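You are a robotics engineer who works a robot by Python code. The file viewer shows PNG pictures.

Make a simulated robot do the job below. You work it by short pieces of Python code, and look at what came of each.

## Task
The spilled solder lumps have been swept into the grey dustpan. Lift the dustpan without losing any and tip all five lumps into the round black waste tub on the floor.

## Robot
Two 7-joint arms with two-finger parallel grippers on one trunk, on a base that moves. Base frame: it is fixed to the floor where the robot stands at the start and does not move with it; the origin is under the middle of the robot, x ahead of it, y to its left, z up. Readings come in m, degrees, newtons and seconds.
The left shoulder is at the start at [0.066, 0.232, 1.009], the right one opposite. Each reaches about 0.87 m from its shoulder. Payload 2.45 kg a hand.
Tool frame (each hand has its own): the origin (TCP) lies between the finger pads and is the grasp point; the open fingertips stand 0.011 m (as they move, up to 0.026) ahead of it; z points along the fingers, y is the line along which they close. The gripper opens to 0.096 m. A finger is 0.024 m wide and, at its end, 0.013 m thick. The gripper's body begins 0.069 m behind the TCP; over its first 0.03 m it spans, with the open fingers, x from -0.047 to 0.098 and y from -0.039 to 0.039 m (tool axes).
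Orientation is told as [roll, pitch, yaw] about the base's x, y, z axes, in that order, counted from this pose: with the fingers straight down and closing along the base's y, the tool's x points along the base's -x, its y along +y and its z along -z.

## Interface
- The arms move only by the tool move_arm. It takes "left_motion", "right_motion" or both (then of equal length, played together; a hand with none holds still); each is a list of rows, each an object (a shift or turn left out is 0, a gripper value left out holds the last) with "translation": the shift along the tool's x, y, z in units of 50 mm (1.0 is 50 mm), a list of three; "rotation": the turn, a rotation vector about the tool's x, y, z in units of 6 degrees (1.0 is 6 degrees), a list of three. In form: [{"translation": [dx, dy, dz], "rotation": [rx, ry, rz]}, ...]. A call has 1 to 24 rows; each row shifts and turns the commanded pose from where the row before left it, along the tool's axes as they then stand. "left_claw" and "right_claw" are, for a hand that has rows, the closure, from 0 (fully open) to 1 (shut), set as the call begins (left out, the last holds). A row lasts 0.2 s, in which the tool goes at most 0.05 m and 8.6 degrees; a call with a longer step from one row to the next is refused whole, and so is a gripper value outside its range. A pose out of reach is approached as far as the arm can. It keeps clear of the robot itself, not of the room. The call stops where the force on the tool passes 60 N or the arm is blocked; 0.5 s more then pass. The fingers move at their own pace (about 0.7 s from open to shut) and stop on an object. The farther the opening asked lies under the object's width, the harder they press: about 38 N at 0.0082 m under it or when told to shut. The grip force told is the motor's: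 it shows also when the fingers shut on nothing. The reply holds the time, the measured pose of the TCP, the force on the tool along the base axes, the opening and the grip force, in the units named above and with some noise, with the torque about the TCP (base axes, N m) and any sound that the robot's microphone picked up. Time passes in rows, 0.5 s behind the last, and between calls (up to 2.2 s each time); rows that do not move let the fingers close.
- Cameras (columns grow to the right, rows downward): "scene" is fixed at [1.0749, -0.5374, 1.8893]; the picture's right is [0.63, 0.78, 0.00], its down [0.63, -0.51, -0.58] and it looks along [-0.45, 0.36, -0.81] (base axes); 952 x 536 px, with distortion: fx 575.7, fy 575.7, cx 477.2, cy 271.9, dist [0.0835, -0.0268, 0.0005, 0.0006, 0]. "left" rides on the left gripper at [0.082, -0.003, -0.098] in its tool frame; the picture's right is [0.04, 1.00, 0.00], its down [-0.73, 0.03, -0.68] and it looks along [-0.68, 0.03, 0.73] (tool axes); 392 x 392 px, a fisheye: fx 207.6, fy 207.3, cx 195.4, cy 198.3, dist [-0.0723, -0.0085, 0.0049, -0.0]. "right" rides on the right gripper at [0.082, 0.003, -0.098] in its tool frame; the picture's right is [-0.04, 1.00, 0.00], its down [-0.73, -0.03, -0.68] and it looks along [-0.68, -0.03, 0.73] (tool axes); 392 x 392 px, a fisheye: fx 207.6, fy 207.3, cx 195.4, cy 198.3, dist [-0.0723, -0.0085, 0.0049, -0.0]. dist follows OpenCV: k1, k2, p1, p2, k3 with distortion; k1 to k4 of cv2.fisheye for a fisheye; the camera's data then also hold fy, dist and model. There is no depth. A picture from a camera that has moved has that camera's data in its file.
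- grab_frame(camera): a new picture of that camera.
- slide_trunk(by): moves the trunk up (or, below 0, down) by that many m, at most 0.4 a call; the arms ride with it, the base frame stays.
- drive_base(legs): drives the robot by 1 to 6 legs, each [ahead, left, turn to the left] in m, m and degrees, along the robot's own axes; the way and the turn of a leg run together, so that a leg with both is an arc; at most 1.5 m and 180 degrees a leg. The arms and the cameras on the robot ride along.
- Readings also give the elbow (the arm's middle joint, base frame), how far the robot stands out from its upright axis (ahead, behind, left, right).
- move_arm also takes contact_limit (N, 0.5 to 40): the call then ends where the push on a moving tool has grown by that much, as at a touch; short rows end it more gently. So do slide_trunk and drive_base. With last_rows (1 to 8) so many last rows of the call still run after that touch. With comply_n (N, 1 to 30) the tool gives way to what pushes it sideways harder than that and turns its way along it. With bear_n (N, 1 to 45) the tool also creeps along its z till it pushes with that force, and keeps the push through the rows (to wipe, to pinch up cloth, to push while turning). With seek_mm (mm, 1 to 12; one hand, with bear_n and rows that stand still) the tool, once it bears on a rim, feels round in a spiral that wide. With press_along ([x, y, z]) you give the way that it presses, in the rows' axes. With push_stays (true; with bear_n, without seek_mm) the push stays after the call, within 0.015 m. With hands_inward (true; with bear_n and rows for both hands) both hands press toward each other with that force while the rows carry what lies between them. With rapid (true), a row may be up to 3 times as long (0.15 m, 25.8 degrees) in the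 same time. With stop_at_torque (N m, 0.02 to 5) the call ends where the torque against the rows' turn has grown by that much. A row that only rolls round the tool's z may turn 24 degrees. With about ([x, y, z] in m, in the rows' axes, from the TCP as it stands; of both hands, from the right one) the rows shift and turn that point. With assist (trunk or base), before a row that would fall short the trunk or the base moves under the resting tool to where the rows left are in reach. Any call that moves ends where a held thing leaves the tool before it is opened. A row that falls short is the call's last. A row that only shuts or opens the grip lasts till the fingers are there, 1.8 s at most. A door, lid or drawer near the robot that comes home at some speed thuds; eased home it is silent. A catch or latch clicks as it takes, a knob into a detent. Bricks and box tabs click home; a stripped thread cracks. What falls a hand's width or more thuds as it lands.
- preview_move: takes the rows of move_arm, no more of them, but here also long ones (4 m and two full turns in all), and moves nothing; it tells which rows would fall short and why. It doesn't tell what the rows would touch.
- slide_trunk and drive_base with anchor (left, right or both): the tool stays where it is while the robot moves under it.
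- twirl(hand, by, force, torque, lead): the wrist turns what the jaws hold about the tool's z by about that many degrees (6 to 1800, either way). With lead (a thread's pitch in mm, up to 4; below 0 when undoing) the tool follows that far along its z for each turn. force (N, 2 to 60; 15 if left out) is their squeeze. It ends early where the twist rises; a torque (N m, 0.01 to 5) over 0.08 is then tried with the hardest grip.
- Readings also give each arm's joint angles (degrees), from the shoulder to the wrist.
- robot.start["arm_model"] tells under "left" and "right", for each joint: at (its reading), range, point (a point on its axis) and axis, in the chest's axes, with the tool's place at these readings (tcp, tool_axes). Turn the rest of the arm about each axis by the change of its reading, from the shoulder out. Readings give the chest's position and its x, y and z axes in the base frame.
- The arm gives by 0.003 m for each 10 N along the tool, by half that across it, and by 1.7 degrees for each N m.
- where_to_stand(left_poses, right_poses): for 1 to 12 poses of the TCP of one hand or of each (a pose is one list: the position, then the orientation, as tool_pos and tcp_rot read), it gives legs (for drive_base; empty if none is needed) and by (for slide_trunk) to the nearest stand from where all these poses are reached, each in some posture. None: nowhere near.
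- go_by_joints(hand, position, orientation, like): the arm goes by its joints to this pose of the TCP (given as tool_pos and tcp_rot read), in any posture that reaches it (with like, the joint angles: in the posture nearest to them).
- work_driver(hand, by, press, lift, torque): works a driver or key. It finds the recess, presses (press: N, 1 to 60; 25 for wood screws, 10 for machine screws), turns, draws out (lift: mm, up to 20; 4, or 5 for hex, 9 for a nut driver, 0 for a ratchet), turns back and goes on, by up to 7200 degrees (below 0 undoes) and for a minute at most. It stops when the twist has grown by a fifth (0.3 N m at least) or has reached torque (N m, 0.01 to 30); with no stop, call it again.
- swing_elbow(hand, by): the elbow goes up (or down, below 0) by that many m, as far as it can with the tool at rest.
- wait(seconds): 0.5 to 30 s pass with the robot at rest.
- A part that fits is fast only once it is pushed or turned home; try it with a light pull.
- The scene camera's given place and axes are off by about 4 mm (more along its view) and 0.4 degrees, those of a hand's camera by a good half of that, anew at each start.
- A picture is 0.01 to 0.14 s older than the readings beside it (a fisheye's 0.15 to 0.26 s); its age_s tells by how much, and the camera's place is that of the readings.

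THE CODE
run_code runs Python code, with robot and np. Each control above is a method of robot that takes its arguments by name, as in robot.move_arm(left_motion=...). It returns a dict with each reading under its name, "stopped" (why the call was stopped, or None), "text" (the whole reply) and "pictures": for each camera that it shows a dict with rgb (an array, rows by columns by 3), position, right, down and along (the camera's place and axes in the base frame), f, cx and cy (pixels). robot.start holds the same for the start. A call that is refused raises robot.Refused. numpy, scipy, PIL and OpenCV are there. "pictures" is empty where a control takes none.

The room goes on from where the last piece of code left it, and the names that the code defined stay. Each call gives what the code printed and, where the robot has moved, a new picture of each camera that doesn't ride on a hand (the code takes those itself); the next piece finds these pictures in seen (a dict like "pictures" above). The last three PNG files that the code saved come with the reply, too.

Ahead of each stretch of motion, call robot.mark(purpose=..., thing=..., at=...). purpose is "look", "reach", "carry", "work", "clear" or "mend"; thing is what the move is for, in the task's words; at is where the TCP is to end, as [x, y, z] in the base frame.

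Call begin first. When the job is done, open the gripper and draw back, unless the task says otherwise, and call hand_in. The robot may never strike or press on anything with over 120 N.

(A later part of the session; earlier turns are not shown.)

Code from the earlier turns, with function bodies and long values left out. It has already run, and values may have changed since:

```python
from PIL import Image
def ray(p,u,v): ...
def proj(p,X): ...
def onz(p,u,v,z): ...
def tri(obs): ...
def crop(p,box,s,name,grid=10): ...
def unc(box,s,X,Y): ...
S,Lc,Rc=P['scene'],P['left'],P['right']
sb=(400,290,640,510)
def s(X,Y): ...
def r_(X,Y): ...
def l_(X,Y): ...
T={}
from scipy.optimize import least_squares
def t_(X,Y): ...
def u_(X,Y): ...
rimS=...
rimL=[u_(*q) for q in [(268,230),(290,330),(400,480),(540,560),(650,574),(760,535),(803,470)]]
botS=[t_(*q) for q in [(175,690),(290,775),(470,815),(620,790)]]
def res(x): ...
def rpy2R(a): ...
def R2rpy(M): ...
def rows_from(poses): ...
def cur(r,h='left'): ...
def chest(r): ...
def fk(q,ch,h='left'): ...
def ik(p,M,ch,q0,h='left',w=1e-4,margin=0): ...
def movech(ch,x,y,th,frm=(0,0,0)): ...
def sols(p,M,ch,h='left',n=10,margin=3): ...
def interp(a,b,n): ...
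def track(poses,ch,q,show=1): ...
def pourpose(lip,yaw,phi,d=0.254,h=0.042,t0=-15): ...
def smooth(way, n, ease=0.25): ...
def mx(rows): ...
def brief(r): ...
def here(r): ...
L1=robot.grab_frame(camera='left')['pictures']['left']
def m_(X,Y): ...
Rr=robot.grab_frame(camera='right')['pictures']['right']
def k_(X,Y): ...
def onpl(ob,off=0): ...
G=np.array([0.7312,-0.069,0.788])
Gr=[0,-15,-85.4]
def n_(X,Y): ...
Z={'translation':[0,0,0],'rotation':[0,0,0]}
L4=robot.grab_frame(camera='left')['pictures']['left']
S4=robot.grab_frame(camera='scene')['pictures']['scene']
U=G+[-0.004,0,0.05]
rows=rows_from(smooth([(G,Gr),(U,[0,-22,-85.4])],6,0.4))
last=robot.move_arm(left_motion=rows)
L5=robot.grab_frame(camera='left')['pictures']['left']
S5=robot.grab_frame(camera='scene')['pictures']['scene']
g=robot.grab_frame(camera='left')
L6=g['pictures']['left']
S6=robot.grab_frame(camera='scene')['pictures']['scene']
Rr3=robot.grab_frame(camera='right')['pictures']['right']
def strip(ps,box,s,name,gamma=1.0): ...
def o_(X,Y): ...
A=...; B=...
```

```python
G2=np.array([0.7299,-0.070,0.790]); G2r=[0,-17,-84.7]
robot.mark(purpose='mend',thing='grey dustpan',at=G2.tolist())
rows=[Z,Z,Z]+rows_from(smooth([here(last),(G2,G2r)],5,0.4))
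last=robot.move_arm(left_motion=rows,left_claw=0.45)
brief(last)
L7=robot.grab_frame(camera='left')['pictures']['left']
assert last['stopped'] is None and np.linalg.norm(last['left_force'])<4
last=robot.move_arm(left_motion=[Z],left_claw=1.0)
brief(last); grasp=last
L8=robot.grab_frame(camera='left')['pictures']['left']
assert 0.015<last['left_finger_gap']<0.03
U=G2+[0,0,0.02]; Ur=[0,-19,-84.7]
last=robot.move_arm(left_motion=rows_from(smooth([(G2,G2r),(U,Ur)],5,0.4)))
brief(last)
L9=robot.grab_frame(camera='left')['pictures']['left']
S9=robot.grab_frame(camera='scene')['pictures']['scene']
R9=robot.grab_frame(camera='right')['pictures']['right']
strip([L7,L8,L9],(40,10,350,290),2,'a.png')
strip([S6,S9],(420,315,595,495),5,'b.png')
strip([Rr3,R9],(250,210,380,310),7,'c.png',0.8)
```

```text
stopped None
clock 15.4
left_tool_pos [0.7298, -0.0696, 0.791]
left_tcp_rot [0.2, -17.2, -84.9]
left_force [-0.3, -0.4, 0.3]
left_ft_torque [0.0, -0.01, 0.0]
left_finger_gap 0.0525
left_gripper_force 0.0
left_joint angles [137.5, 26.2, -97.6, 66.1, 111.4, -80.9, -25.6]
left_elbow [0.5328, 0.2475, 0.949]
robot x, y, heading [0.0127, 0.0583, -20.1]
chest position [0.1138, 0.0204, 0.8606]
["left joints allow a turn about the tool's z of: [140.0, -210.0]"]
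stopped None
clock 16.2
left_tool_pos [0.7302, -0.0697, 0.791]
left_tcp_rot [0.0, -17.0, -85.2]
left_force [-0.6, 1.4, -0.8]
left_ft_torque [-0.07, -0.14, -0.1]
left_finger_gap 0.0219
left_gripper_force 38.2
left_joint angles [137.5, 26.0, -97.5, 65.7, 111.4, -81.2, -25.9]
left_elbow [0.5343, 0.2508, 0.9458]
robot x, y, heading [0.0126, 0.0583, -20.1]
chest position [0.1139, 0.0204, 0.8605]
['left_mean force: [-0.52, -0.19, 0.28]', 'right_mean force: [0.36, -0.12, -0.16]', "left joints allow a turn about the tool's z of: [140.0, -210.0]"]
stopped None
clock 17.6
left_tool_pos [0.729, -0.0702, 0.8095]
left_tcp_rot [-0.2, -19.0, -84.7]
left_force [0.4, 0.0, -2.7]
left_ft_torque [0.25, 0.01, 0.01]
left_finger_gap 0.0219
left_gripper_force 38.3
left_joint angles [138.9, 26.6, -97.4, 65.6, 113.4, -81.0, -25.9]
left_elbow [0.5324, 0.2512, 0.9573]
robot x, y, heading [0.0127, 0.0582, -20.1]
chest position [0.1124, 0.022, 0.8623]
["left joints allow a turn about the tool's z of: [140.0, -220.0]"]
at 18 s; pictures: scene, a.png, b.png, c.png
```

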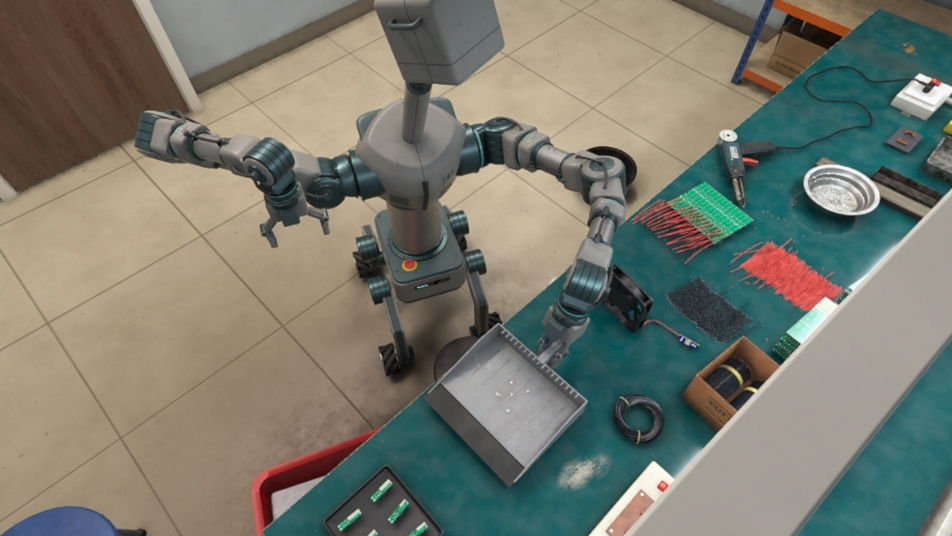

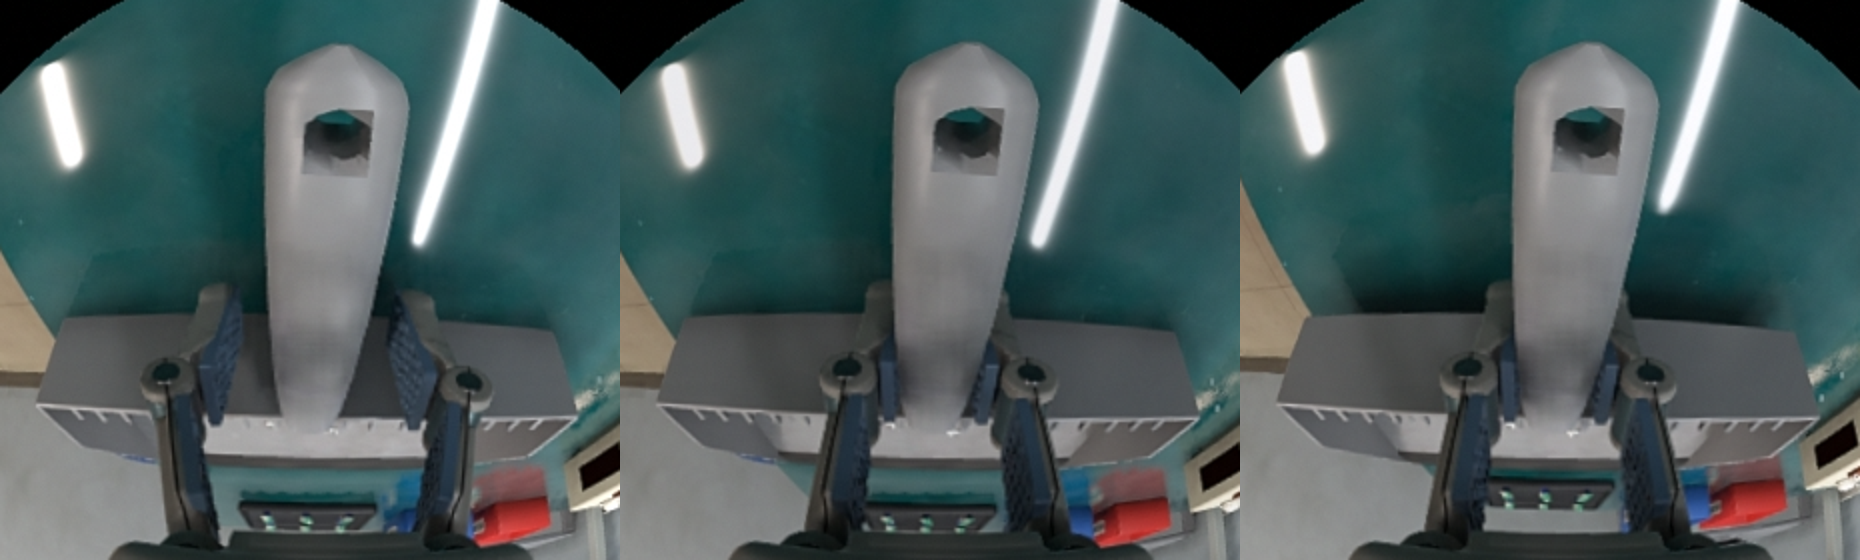

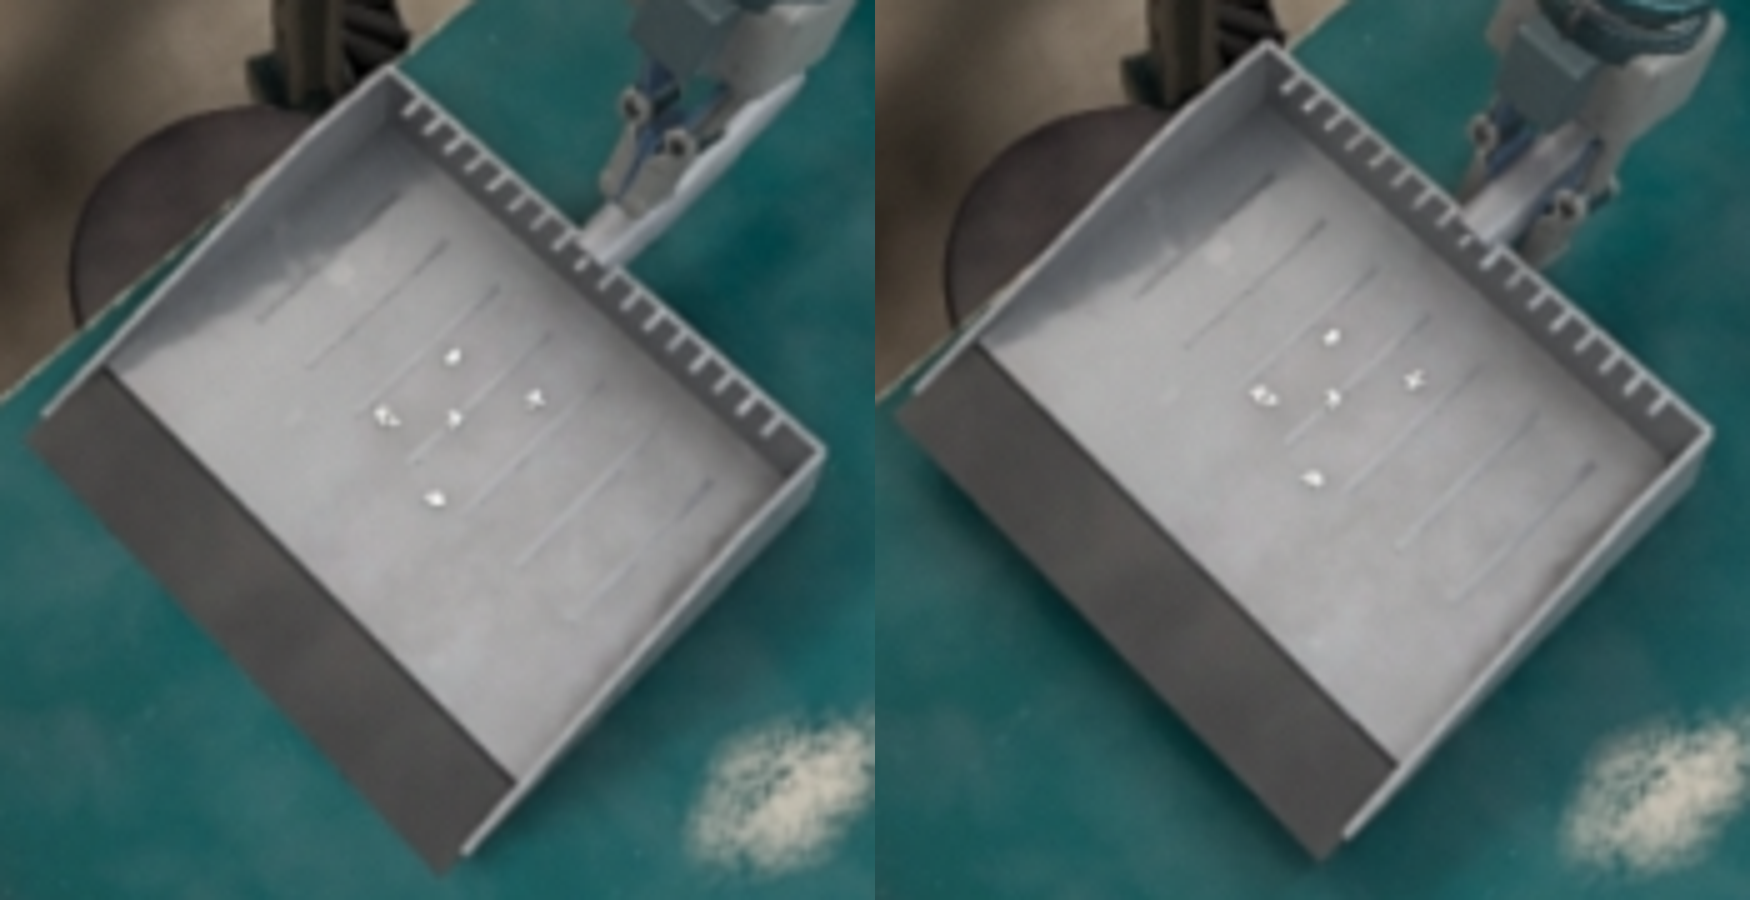

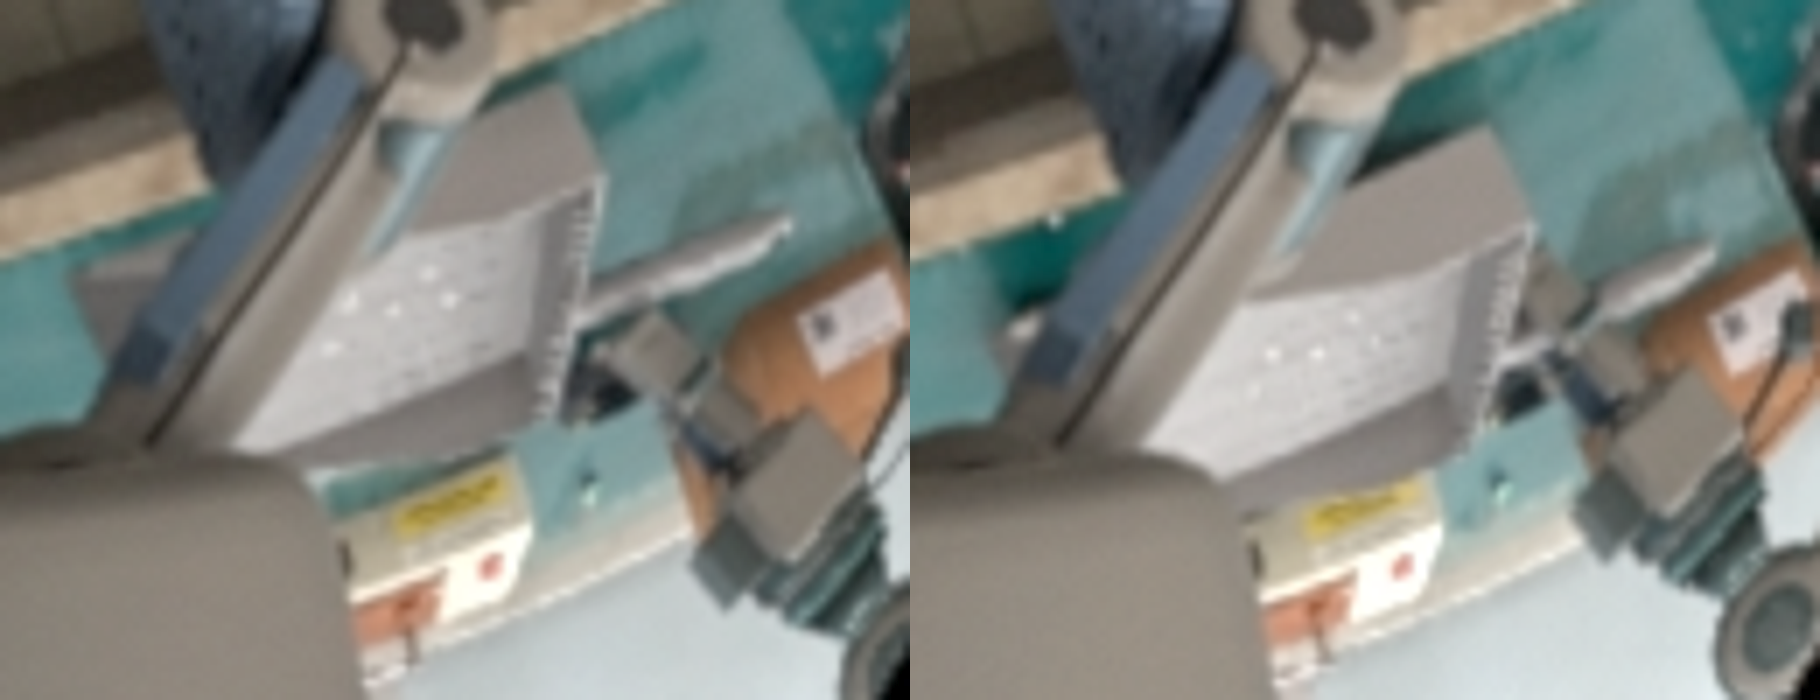

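```python
C1=np.array([0.665,-0.03,0.96]); C1r=[0,-25,-82]
robot.mark(purpose='carry',thing='grey dustpan with the solder lumps',at=C1.tolist())
rows=rows_from(smooth([(U,Ur),([0.715,-0.062,0.87],[0,-24,-84.2]),(C1,C1r)],10,0.35))
pr=robot.preview_move(left_motion=rows)['text']; print(mx(rows),pr)
assert 'every row' in pr
last=robot.move_arm(left_motion=rows)
brief(last)
L10=robot.grab_frame(camera='left')['pictures']['left']
S10=robot.grab_frame(camera='scene')['pictures']['scene']
strip([L8,L9,L10],(40,10,350,290),2,'a.png')
crop(S10,(390,200,630,450),4,'b.png',20)
def Rz2(t): t=np.radians(t); return np.array([[np.cos(t),-np.sin(t)],[np.sin(t),np.cos(t)]])
def arcleg(a,b):
    dth=b[2]-a[2]; d=np.array(b[:2])-a[:2]
    v=Rz2(-(a[2]+dth/2))@d/np.sinc(np.radians(dth/2)/np.pi)
    return [float(v[0]),float(v[1]),float(dth)]
def arcpose(a,leg,t):
    dth=leg[2]*t
    return np.array(a[:2])+Rz2(a[2]+dth/2)@np.array(leg[:2])*t*np.sinc(np.radians(dth/2)/np.pi),a[2]+dth
b0=np.array(last['robot x, y, heading']); TC=np.array([0.01,1.03])
for TH in [45,55]:
    b1=np.r_[TC-Rz2(TH)@[0.60,0.16],TH]; leg=arcleg(b0,b1); print(b1,leg)
    tr=Rz2(-b0[2])@(C1[:2]-b0[:2])
    for t in np.linspace(0,1,9):
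        c,th=arcpose(b0,leg,t); W=[c+Rz2(th)@w for w in [(0.23,0.2),(0.23,-0.2),(-0.22,0.2),(-0.22,-0.2)]]
        print(c,round(th),'tcp',c+Rz2(th)@tr,'stool',round(min(np.linalg.norm(w-[0.452,-0.068]) for w in W),3),'tub',round(min(np.linalg.norm(w-TC) for w in W),3),'rhand',c+Rz2(th)@[0.343,-0.303])
```

```text
(np.float64(0.026205219804337973), np.float64(1.8022187934150327)) every row is in reach
stopped None
clock 20.1
left_tool_pos [0.6643, -0.029, 0.9601]
left_tcp_rot [-0.1, -25.0, -82.1]
left_force [0.2, -0.4, -1.8]
left_ft_torque [0.28, 0.05, -0.01]
left_finger_gap 0.0219
left_gripper_force 38.2
left_joint angles [152.6, 34.1, -91.5, 74.4, 120.1, -88.9, -16.2]
left_elbow [0.4992, 0.3088, 1.0164]
robot x, y, heading [0.0126, 0.0583, -20.1]
chest position [0.1128, 0.0214, 0.8611]
["left joints allow a turn about the tool's z of: [160.0, -200.0]"]
[-0.3011  0.4926 45.    ] [-0.22460843893484422, 0.5192026612110543, 65.1]
[0.0126 0.0583] -20 tcp [ 0.665 -0.03 ] stool 0.281 tub 0.721 rhand [ 0.2306 -0.3441]
[0.0035 0.1284] -12 tcp [0.6619 0.1333] stool 0.269 tub 0.685 rhand [ 0.2763 -0.2391]
[-0.0153  0.1965] -4 tcp [0.6357 0.2945] stool 0.256 tub 0.661 rhand [ 0.3067 -0.1288]
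[-0.0437  0.2612] 4 tcp [0.5869 0.4504] stool 0.291 tub 0.575 rhand [ 0.3212 -0.0152]
[-0.0809  0.3212] 12 tcp [0.5166 0.5978] stool 0.36 tub 0.473 rhand [0.3194 0.0993]
[-0.1262  0.3754] 21 tcp [0.4261 0.7338] stool 0.446 tub 0.387 rhand [0.3014 0.2124]
[-0.1787  0.4227] 29 tcp [0.3172 0.8556] stool 0.541 tub 0.332 rhand [0.2677 0.3218]
[-0.2374  0.462 ] 37 tcp [0.1923 0.9608] stool 0.638 tub 0.326 rhand [0.2187 0.4253]
[-0.3011  0.4926] 45 tcp [0.0536 1.0472] stool 0.735 tub 0.372 rhand [0.1557 0.5209]
[-0.2031  0.4467 55.    ] [-0.09599995913401774, 0.46802923759878884, 75.1]
[0.0126 0.0583] -20 tcp [ 0.665 -0.03 ] stool 0.281 tub 0.721 rhand [ 0.2306 -0.3441]
[0.0166 0.1178] -11 tcp [0.6746 0.1371] stool 0.252 tub 0.696 rhand [ 0.2973 -0.2437]
[0.0108 0.1772] -1 tcp [0.6569 0.3036] stool 0.22 tub 0.682 rhand [ 0.3467 -0.1337]
[-0.0046  0.2348] 8 tcp [0.6122 0.4649] stool 0.243 tub 0.594 rhand [ 0.3775 -0.0171]
[-0.0292  0.2892] 17 tcp [0.5418 0.6168] stool 0.31 tub 0.496 rhand [0.3889 0.103 ]
[-0.0623  0.3388] 27 tcp [0.4476 0.7551] stool 0.398 tub 0.411 rhand [0.3805 0.2233]
[-0.1031  0.3823] 36 tcp [0.3321 0.8763] stool 0.494 tub 0.353 rhand [0.3526 0.3406]
[-0.1505  0.4186] 46 tcp [0.1984 0.977 ] stool 0.592 tub 0.339 rhand [0.306  0.4518]
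[-0.2031  0.4467] 55 tcp [0.05   1.0545] stool 0.655 tub 0.372 rhand [0.2419 0.5539]
at 20 s; pictures: scene, a.png, b.png
```

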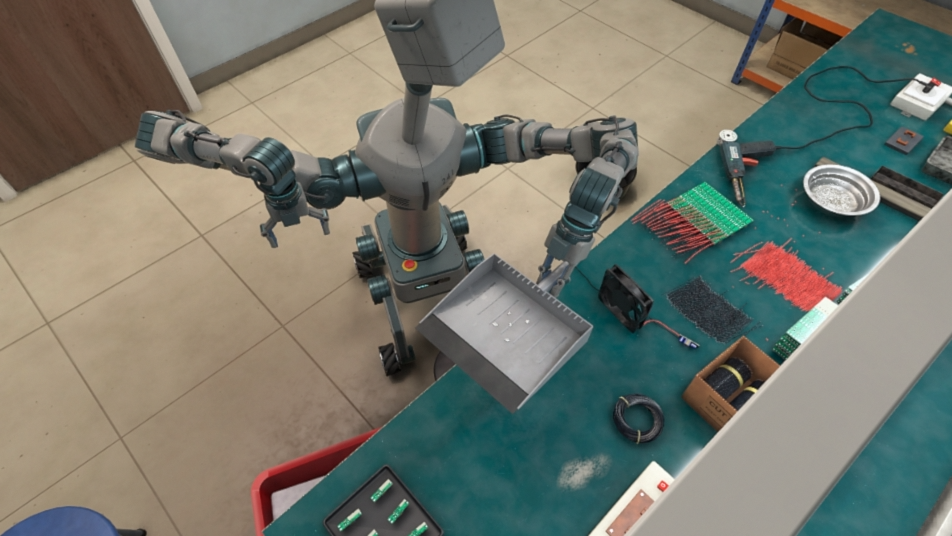

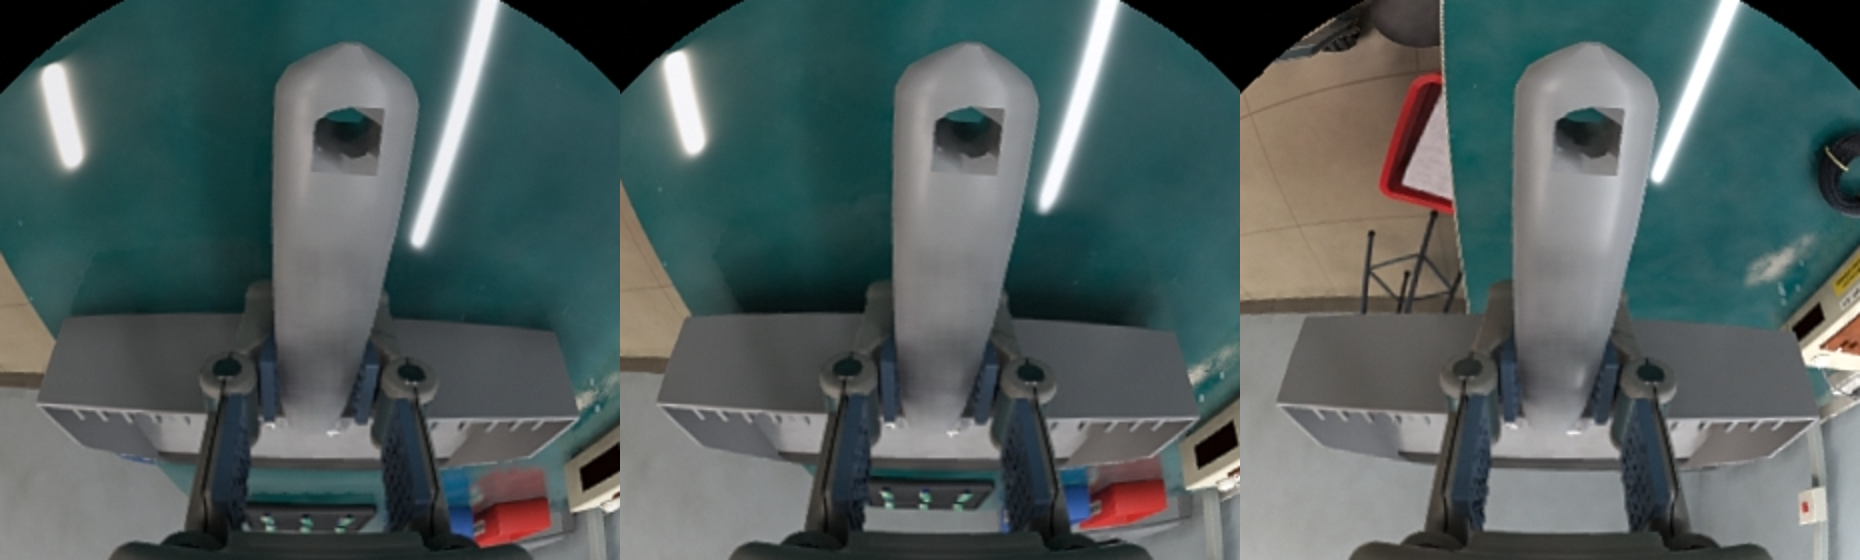

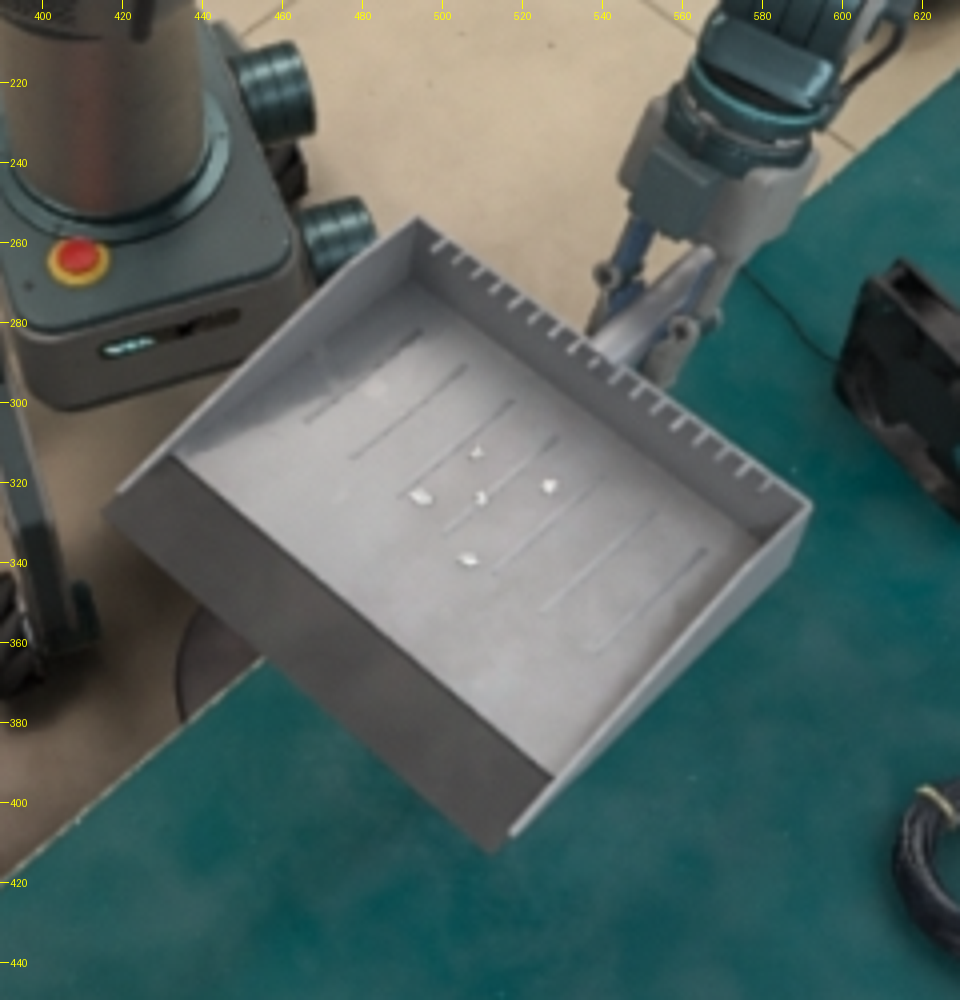

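```python
gun=tri([(S,728,136),(Lc,645/2,297/2)]); print('gun spool',gun)
fan=tri([(S,)+unc((390,200),4,868,280),(L1,)+unc((0,250),14,690,665)]); print('fan top',fan)
assert gun[0][2]<0.89 and fan[0][2]<0.89
b1=np.r_[TC-Rz2(45)@[0.60,0.16],45]; leg=arcleg(b0,b1)
robot.mark(purpose='carry',thing='grey dustpan with the solder lumps',at=[0.054,1.047,0.96])
last=robot.drive_base(legs=[leg])
brief(last)
L11=robot.grab_frame(camera='left')['pictures']['left']
S11=robot.grab_frame(camera='scene')['pictures']['scene']
R11=robot.grab_frame(camera='right')['pictures']['right']
strip([L11,R11],(0,0,392,392),2,'a.png')
crop(S11,(560,0,800,220),4,'b.png',20)
```

```text
gun spool (array([0.5352, 0.796 , 0.7729]), [0.0041, 0.0041])
fan top (array([0.6779, 0.1421, 0.8666]), [0.0031, 0.0031])
stopped None
clock 23.8
left_tool_pos [0.0502, 1.0531, 0.96]
left_tcp_rot [0.0, -25.0, -17.1]
left_force [0.3, 0.2, -2.8]
left_ft_torque [0.08, 0.27, 0.02]
left_finger_gap 0.0219
left_gripper_force 37.8
left_joint angles [152.6, 34.1, -91.5, 74.4, 120.1, -88.9, -16.2]
left_elbow [-0.3262, 1.0437, 1.0187]
robot x, y, heading [-0.3072, 0.4986, 45.2]
chest position [-0.2298, 0.573, 0.8605]
['cut short: leg 1']
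at 24 s; pictures: scene, a.png, b.png
```

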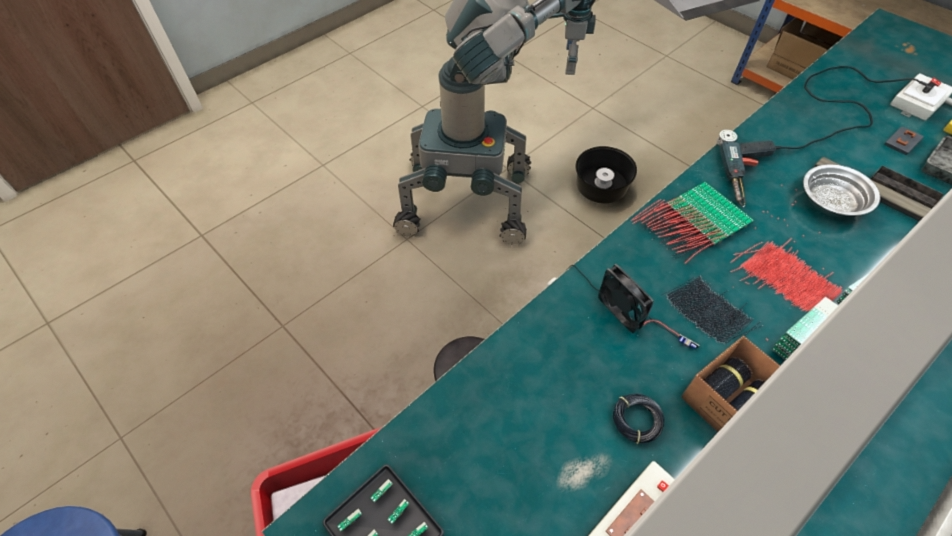

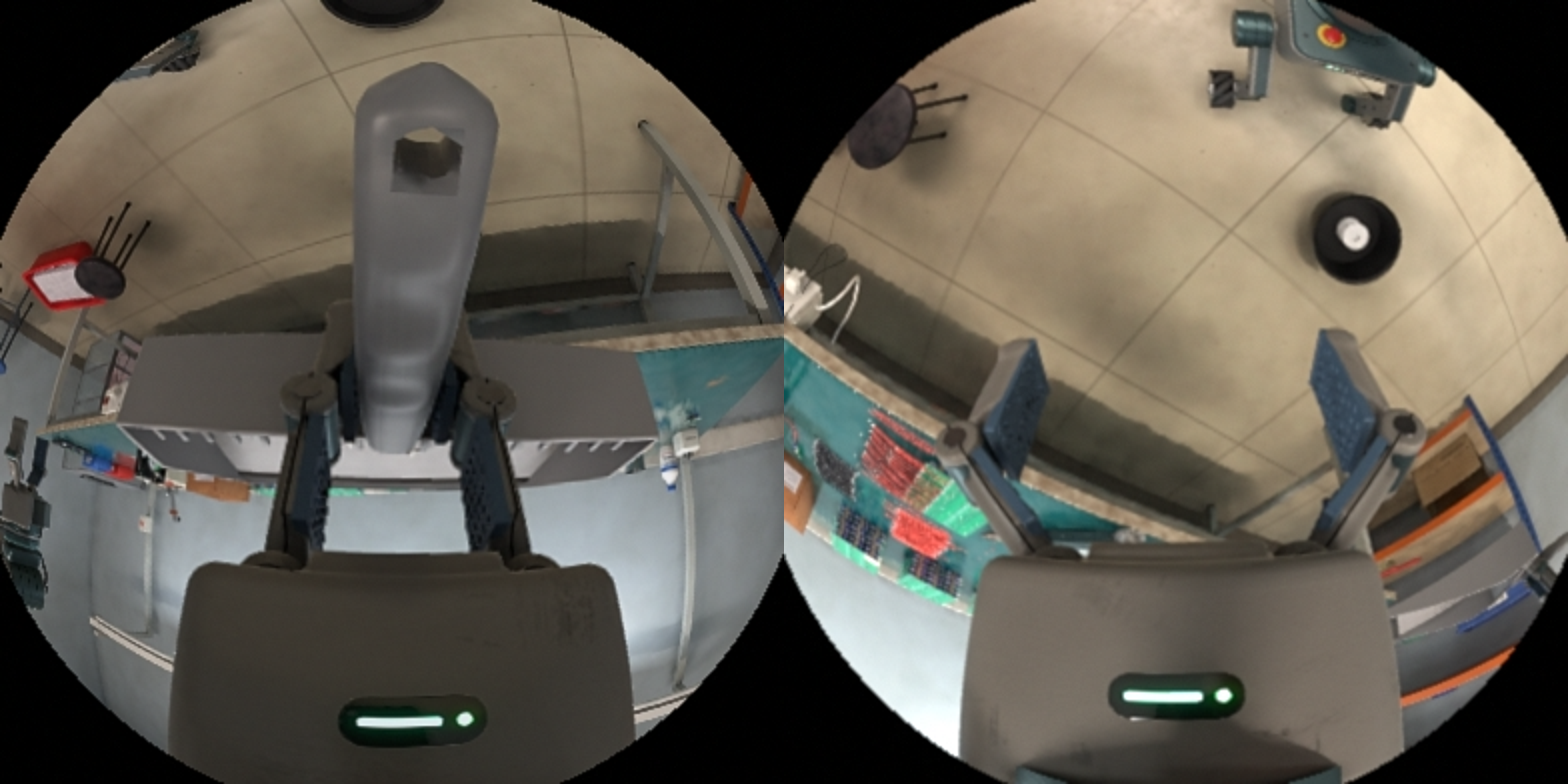

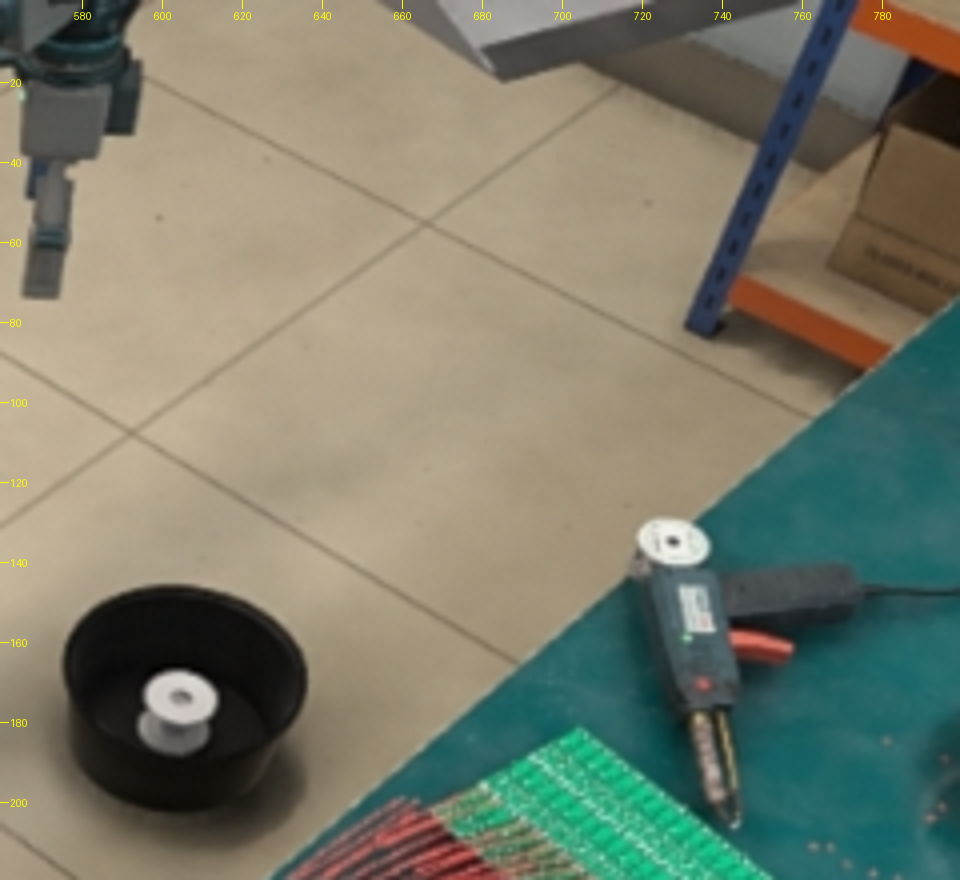

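```python
print(last['text'])
crop(R11,(250,85,320,155),14,'a.png',10)
strip([L10,L11],(150,200,250,260),9,'b.png',0.8)
crop(L11,(150,0,240,40),12,'c.png',10)
print(proj(S11,np.array(last['right_tool_pos'])+rpy2R(last['right_tcp_rot'])@[0,-0.055,0.011]))
```

```text
clock: 23.8
left_tool_pos: [0.0502, 1.0531, 0.96]
left_tcp_rot: [0.0, -25.0, -17.1]
left_force: [0.3, 0.2, -2.8]
left_ft_torque: [0.08, 0.27, 0.02]
left_finger_gap: 0.0219
left_gripper_force: 37.8
left_joint angles: [152.6, 34.1, -91.5, 74.4, 120.1, -88.9, -16.2]
left_elbow: [-0.3262, 1.0437, 1.0187]
right_tool_pos: [0.1521, 0.5261, 0.9366]
right_tcp_rot: [0.0, 0.0, 45.1]
right_force: [-0.1, 0.0, -0.6]
right_ft_torque: [0.0, -0.01, 0.02]
right_finger_gap: 0.0957
right_gripper_force: 0.1
right_joint angles: [40.9, 124.8, 31.2, 122.5, 142.8, -100.8, 44.7]
right_elbow: [0.1258, 0.2143, 1.0636]
trunk travel left (down, up): [-0.03, 0.537]
robot x, y, heading: [-0.3072, 0.4986, 45.2]
stands out: [0.676, 0.309, 0.469, 0.588]
chest position: [-0.2298, 0.573, 0.8605]
chest axes: [[0.6102, 0.6136, -0.5012], [-0.7088, 0.7054, 0.0005], [0.3538, 0.3549, 0.8654]]
cut short: leg 1
[567.2381  75.4972]
at 24 s; pictures: a.png, b.png, c.png
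```

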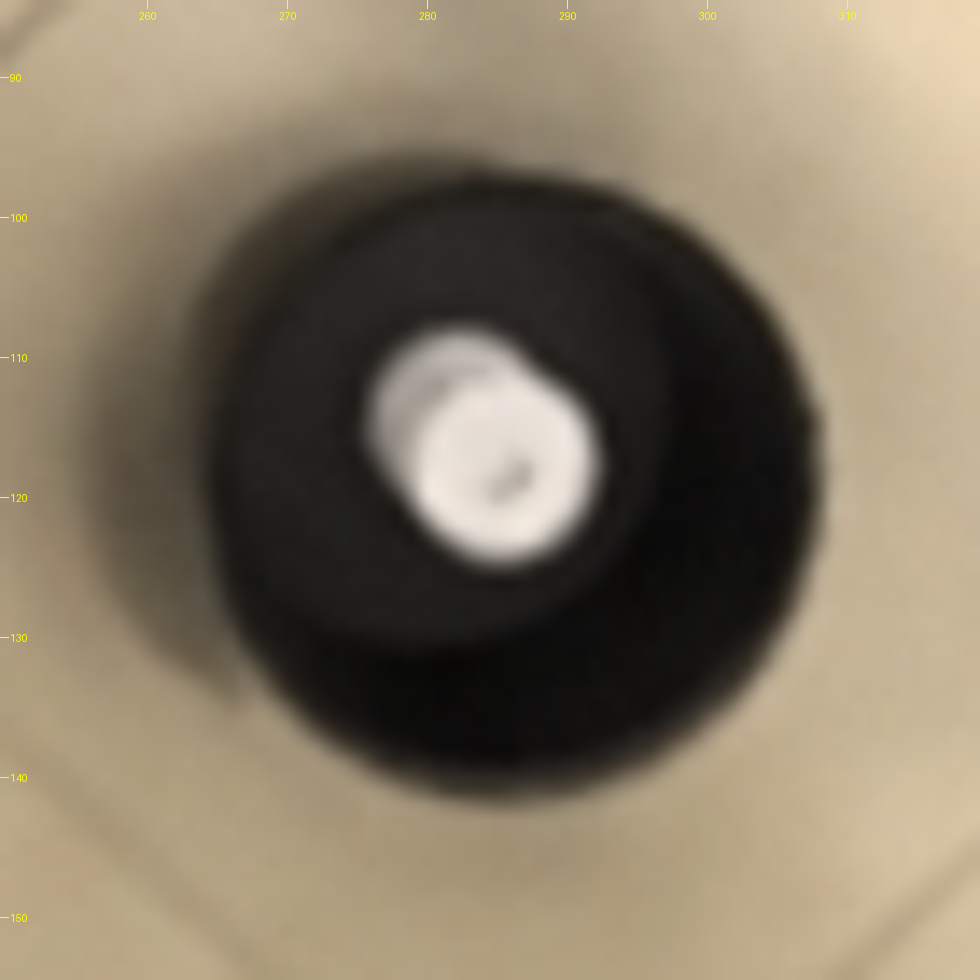

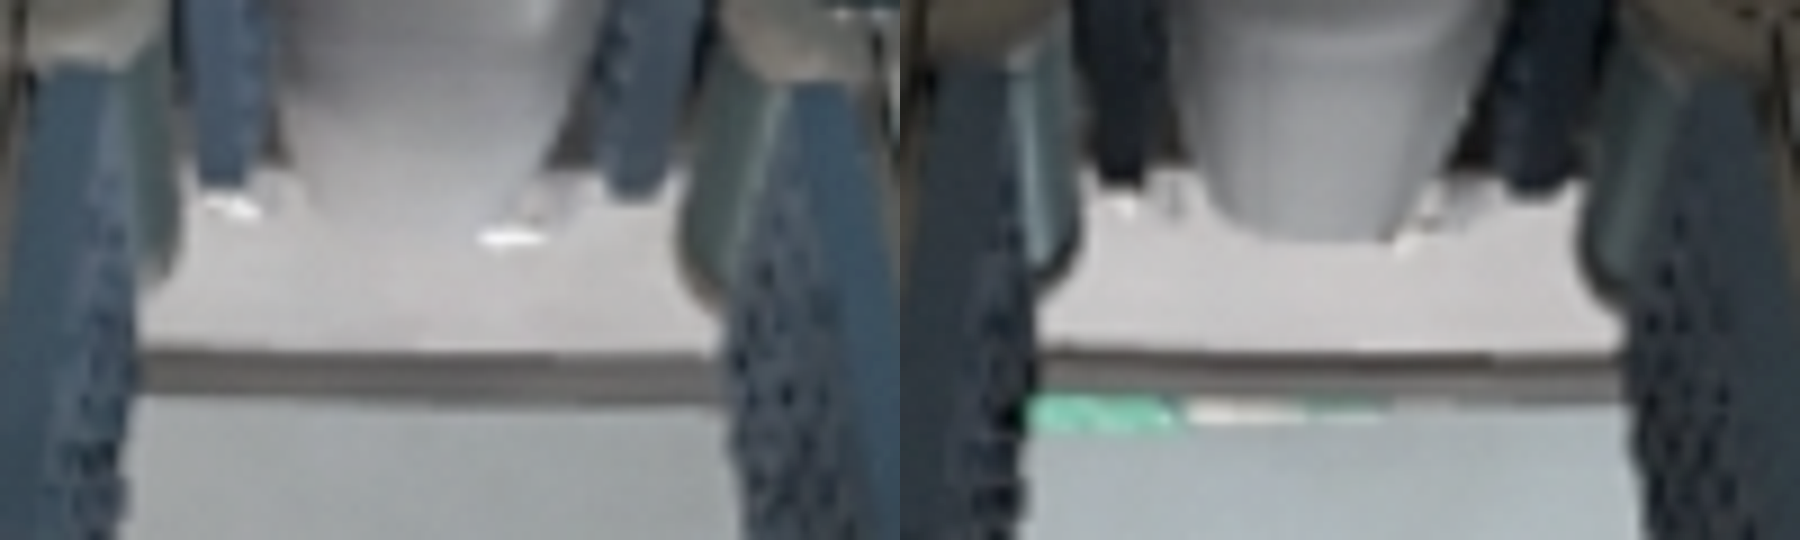

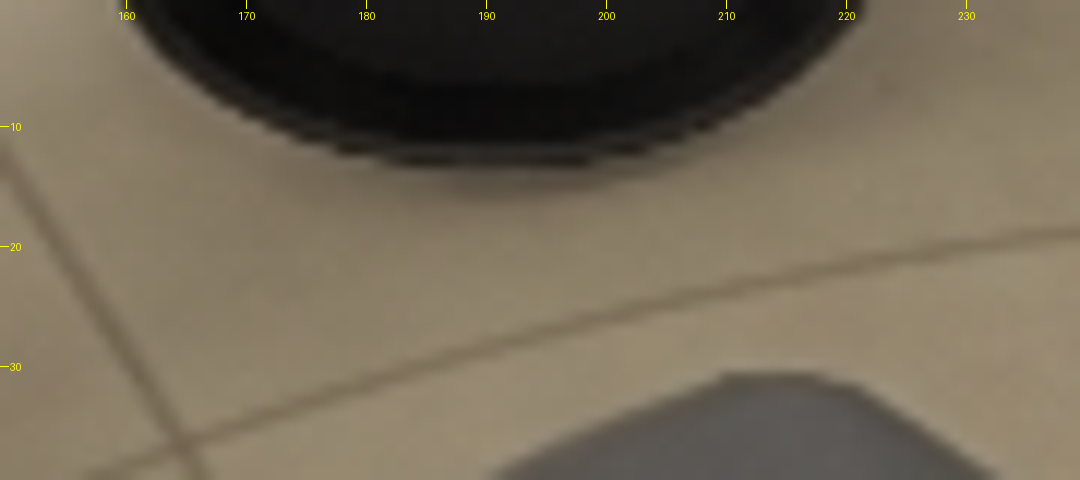

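```python
def v_(X,Y): return unc((250,85),14,X,Y)
def w_(X,Y): return unc((150,0),12,X,Y)
rimR=[v_(*q) for q in [(520,172),(640,200),(745,280),(810,390),(824,480),(800,610),(720,725),(620,785),(515,806),(400,785),(290,715),(230,625),(205,500),(250,330),(360,220)]]
botR=[v_(*q) for q in [(185,330),(230,240),(310,178),(410,150)]]
inR=[v_(*q) for q in [(300,622),(420,648),(540,615),(640,515),(675,400),(650,290)]]
rimL2=[w_(*q) for q in [(125,10),(200,88),(330,150),(500,170),(660,148),(790,85),(862,12)]]
def res(x):
    o=[]; dS,dL,dR,dM=x[6:8],x[8:10],x[10:12],x[12:14]
    for cam,lst,d,z,r in [(S,rimS,dS,x[2],x[3]),(Lc,rimL,dL,x[2],x[3]),(R11,rimR,dR,x[2],x[3]),(L11,rimL2,dM,x[2],x[3]),(S,botS,dS,0,x[4]),(R11,botR,dR,0,x[4]),(R11,inR,dR,0.005,x[4]-0.005)]:
        for u,v in lst: o.append((np.linalg.norm(onz(cam,u-d[0],v-d[1],z)[:2]-x[:2])-r)/0.002)
    o+=list((dS-[2.3,-1.7])/1.5)+list(dL/1.0)+list(dR/1.0)+list(dM/1.0)+[x[5]]
    return o
f=least_squares(res,np.r_[0.01,1.03,0.12,0.13,0.1,0,np.zeros(8)]); print(f.x,np.abs(f.fun).max())
tub=f.x[:5]
print('spool',tri([(S,)+tuple(np.array(t_(482,470))-f.x[6:8]),(Lc,)+tuple(np.array(u_(528,320))-f.x[8:10]),(R11,)+tuple(np.array(v_(505,470))-f.x[10:12])]))
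# pan geometry in tool frame
pg,Mg=cur(grasp)
print('lip from hand cam',onz(L8,196,244.0,0.749),onz(L8,196,244.0,0.749)-pg)
print('lip tri',(T['lip_near']+T['lip_far'])/2-pg)
```

```text
[ 0.006   1.0316  0.1034  0.1311  0.1132  0.      1.9252 -2.4029  0.028  -0.1688 -0.0327  0.1776 -0.4207 -0.536 ] 1.9550765639225058
spool (array([-0.0003,  1.0467,  0.0501]), [0.0019, 0.0047, 0.0031])
lip from hand cam [ 0.7608 -0.3135  0.749 ] [ 0.0306 -0.2438 -0.042 ]
lip tri [ 0.0233 -0.2452 -0.0461]
at 24 s; pictures: none, as the robot has not moved
```

```python
YW=-10.
a=np.array([np.cos(np.radians(YW)),np.sin(np.radians(YW)),0]); lf=np.array([-a[1],a[0],0])
LIP=np.array([tub[0],tub[1],0])-0.025*a-0.015*lf
def pp(z,phi,lip=None):
    lip=LIP if lip is None else lip
    p,M=pourpose(lip+[0,0,z],YW,phi,d=0.246,h=0.043,t0=-17); return p,R2rpy(M)
down=smooth([here(last),pp(0.215,-6)],21,0.22)
pour=[(p,rpy2R(r)) for p,r in [pp(z,ph) for z,ph in [(0.18,0),(0.15,8),(0.14,15),(0.135,30),(0.135,45),(0.135,60),(0.135,70),(0.135,80)]]]
rows=rows_from(down); print(mx(rows)); pr=robot.preview_move(left_motion=rows)['text']; print(pr)
print(robot.preview_move(left_motion=rows_from(down[::3]+pour))['text'])
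q=track(down[1:],chest(last),last['left_joint angles'],3); q=track(pour,chest(last),q,1)
```

```text
(np.float64(0.04838030185226146), np.float64(0.4494666598791949))
every row is in reach
left hand would fall short: row 15 (row 15: the arm is stretched; short by 0.031 m and 7.0 degrees; no clear posture reaches the last pose from here; it does with the base 0.2 m ahead and 0.0 to the left; it does with the tool turned by [6.0, -23.0, -19.0] degrees about the base axes; with assist the robot looks for a place from which the rows are in reach)
   [0.0314 1.0538 0.9168] [ -0. -25. -17.] 0.0 [150.  40. -93.  84. 118. -84. -14.] elb [-0.3497  1.0593  0.9936]
   [-0.0213  1.0557  0.7956] [ -0. -25. -15.] 0.0 [143.  54. -98. 104. 110. -73. -11.] elb [-0.419   1.0788  0.9374]
   [-0.0792  1.0577  0.6626] [  0. -24. -14.] 0.0 [ 132.   65. -106.  116.   97.  -60.  -10.] elb [-0.478   1.0767  0.8827]
   [-0.1372  1.0598  0.5295] [  0. -24. -13.] 0.0 [ 120.   71. -114.  118.   83.  -45.  -13.] elb [-0.5121  1.0661  0.8407]
   [-0.1951  1.0619  0.3964] [  0. -23. -12.] 0.0 [ 105.   70. -121.  108.   74.  -27.  -15.] elb [-0.51    1.0629  0.8008]
   [-0.2478  1.0638  0.2753] [ -0. -23. -10.] 0.0 [  90.   61. -126.   89.   84.   -8.  -27.] elb [-0.4779  1.06    0.7452]
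   [-0.2666  1.0645  0.2321] [  0. -23. -10.] 0.0 [  75.   59. -111.   80.  103.   -9.  -52.] elb [-0.4877  1.0396  0.7047]
   [-0.2635  1.0639  0.223 ] [  0. -17. -10.] 0.0 [  75.   57. -109.   80.   77.  -16.  -26.] elb [-0.4769  1.0393  0.697 ]
   [-0.2553  1.0625  0.2268] [  0.  -9. -10.] 0.0 [  77.   55. -108.   82.   65.  -27.  -12.] elb [-0.4622  1.0427  0.6955]
   [-0.2443  1.0605  0.2452] [ -0.  -2. -10.] 0.0 [  80.   54. -108.   85.   61.  -39.   -6.] elb [-0.4479  1.0494  0.7018]
   [-0.2099  1.0545  0.2952] [  0.  13. -10.] 0.0 [  89.   47. -110.   89.   64.  -62.    0.] elb [-0.3963  1.0614  0.7138]
   [-0.1626  1.0461  0.3394] [  0.  28. -10.] 0.0 [  95.   35. -110.   82.   72.  -82.    2.] elb [-0.3178  1.0557  0.7161]
   [-0.1057  1.0361  0.3695] [ -0.  43. -10.] 0.0 [  96.   18. -111.   63.   78.  -98.   -2.] elb [-0.226   1.0148  0.7055]
   [-0.0643  1.0288  0.3809] [ -0.  53. -10.] 0.0 [  93.    1. -112.   36.   78. -107.  -13.] elb [-0.1577  0.946   0.6866]
   [-0.0216  1.0213  0.3847] [  0.  63. -10.] 0.0342 [  89.  -14. -125.   11.   83. -110.  -25.] elb [-0.1163  0.8648  0.6713]
at 24 s; pictures: scene
```

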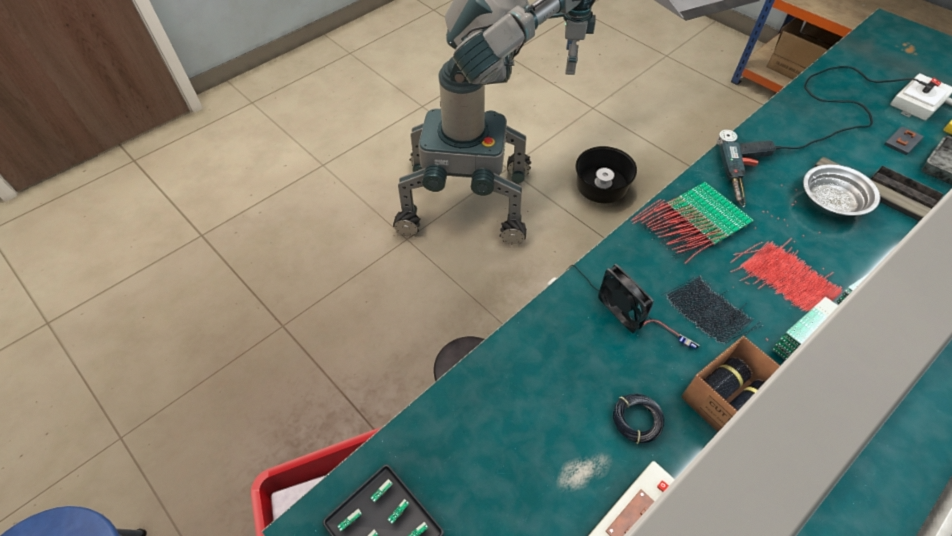

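```python
D=pp(0.20,-2)
down=smooth([here(last),(np.array([-0.20,1.062,0.385]),np.array([0,-24,-11.5])),D],24,0.25)
rows=rows_from(down); print(mx(rows))
robot.mark(purpose='carry',thing='grey dustpan with the solder lumps',at=D[0].tolist())
last=robot.move_arm(left_motion=rows)
brief(last); print(D)
L12=robot.grab_frame(camera='left')['pictures']['left']
S12=robot.grab_frame(camera='scene')['pictures']['scene']
R12=robot.grab_frame(camera='right')['pictures']['right']
strip([L12,R12],(0,0,392,392),2,'a.png')
crop(S12,(510,80,660,220),7,'b.png',20)
crop(R12,(240,40,360,160),9,'c.png',10)
```

```text
(np.float64(0.04395182953547088), np.float64(1.248715878675577))
stopped None
clock 29.5
left_tool_pos [-0.2646, 1.0626, 0.2341]
left_tcp_rot [-0.4, -18.9, -9.9]
left_force [0.9, 0.3, -2.2]
left_ft_torque [0.05, 0.25, -0.01]
left_finger_gap 0.0219
left_gripper_force 37.7
left_joint angles [81.7, 58.2, -118.8, 82.9, 79.9, -10.9, -24.6]
left_elbow [-0.4776, 1.0505, 0.7194]
robot x, y, heading [-0.3069, 0.4984, 45.2]
chest position [-0.2312, 0.5724, 0.8606]
["left joints allow a turn about the tool's z of: [360.0, -210.0]"]
(array([-0.2648,  1.0641,  0.2344]), array([  0., -19., -10.]))
at 30 s; pictures: scene, a.png, b.png, c.png
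```

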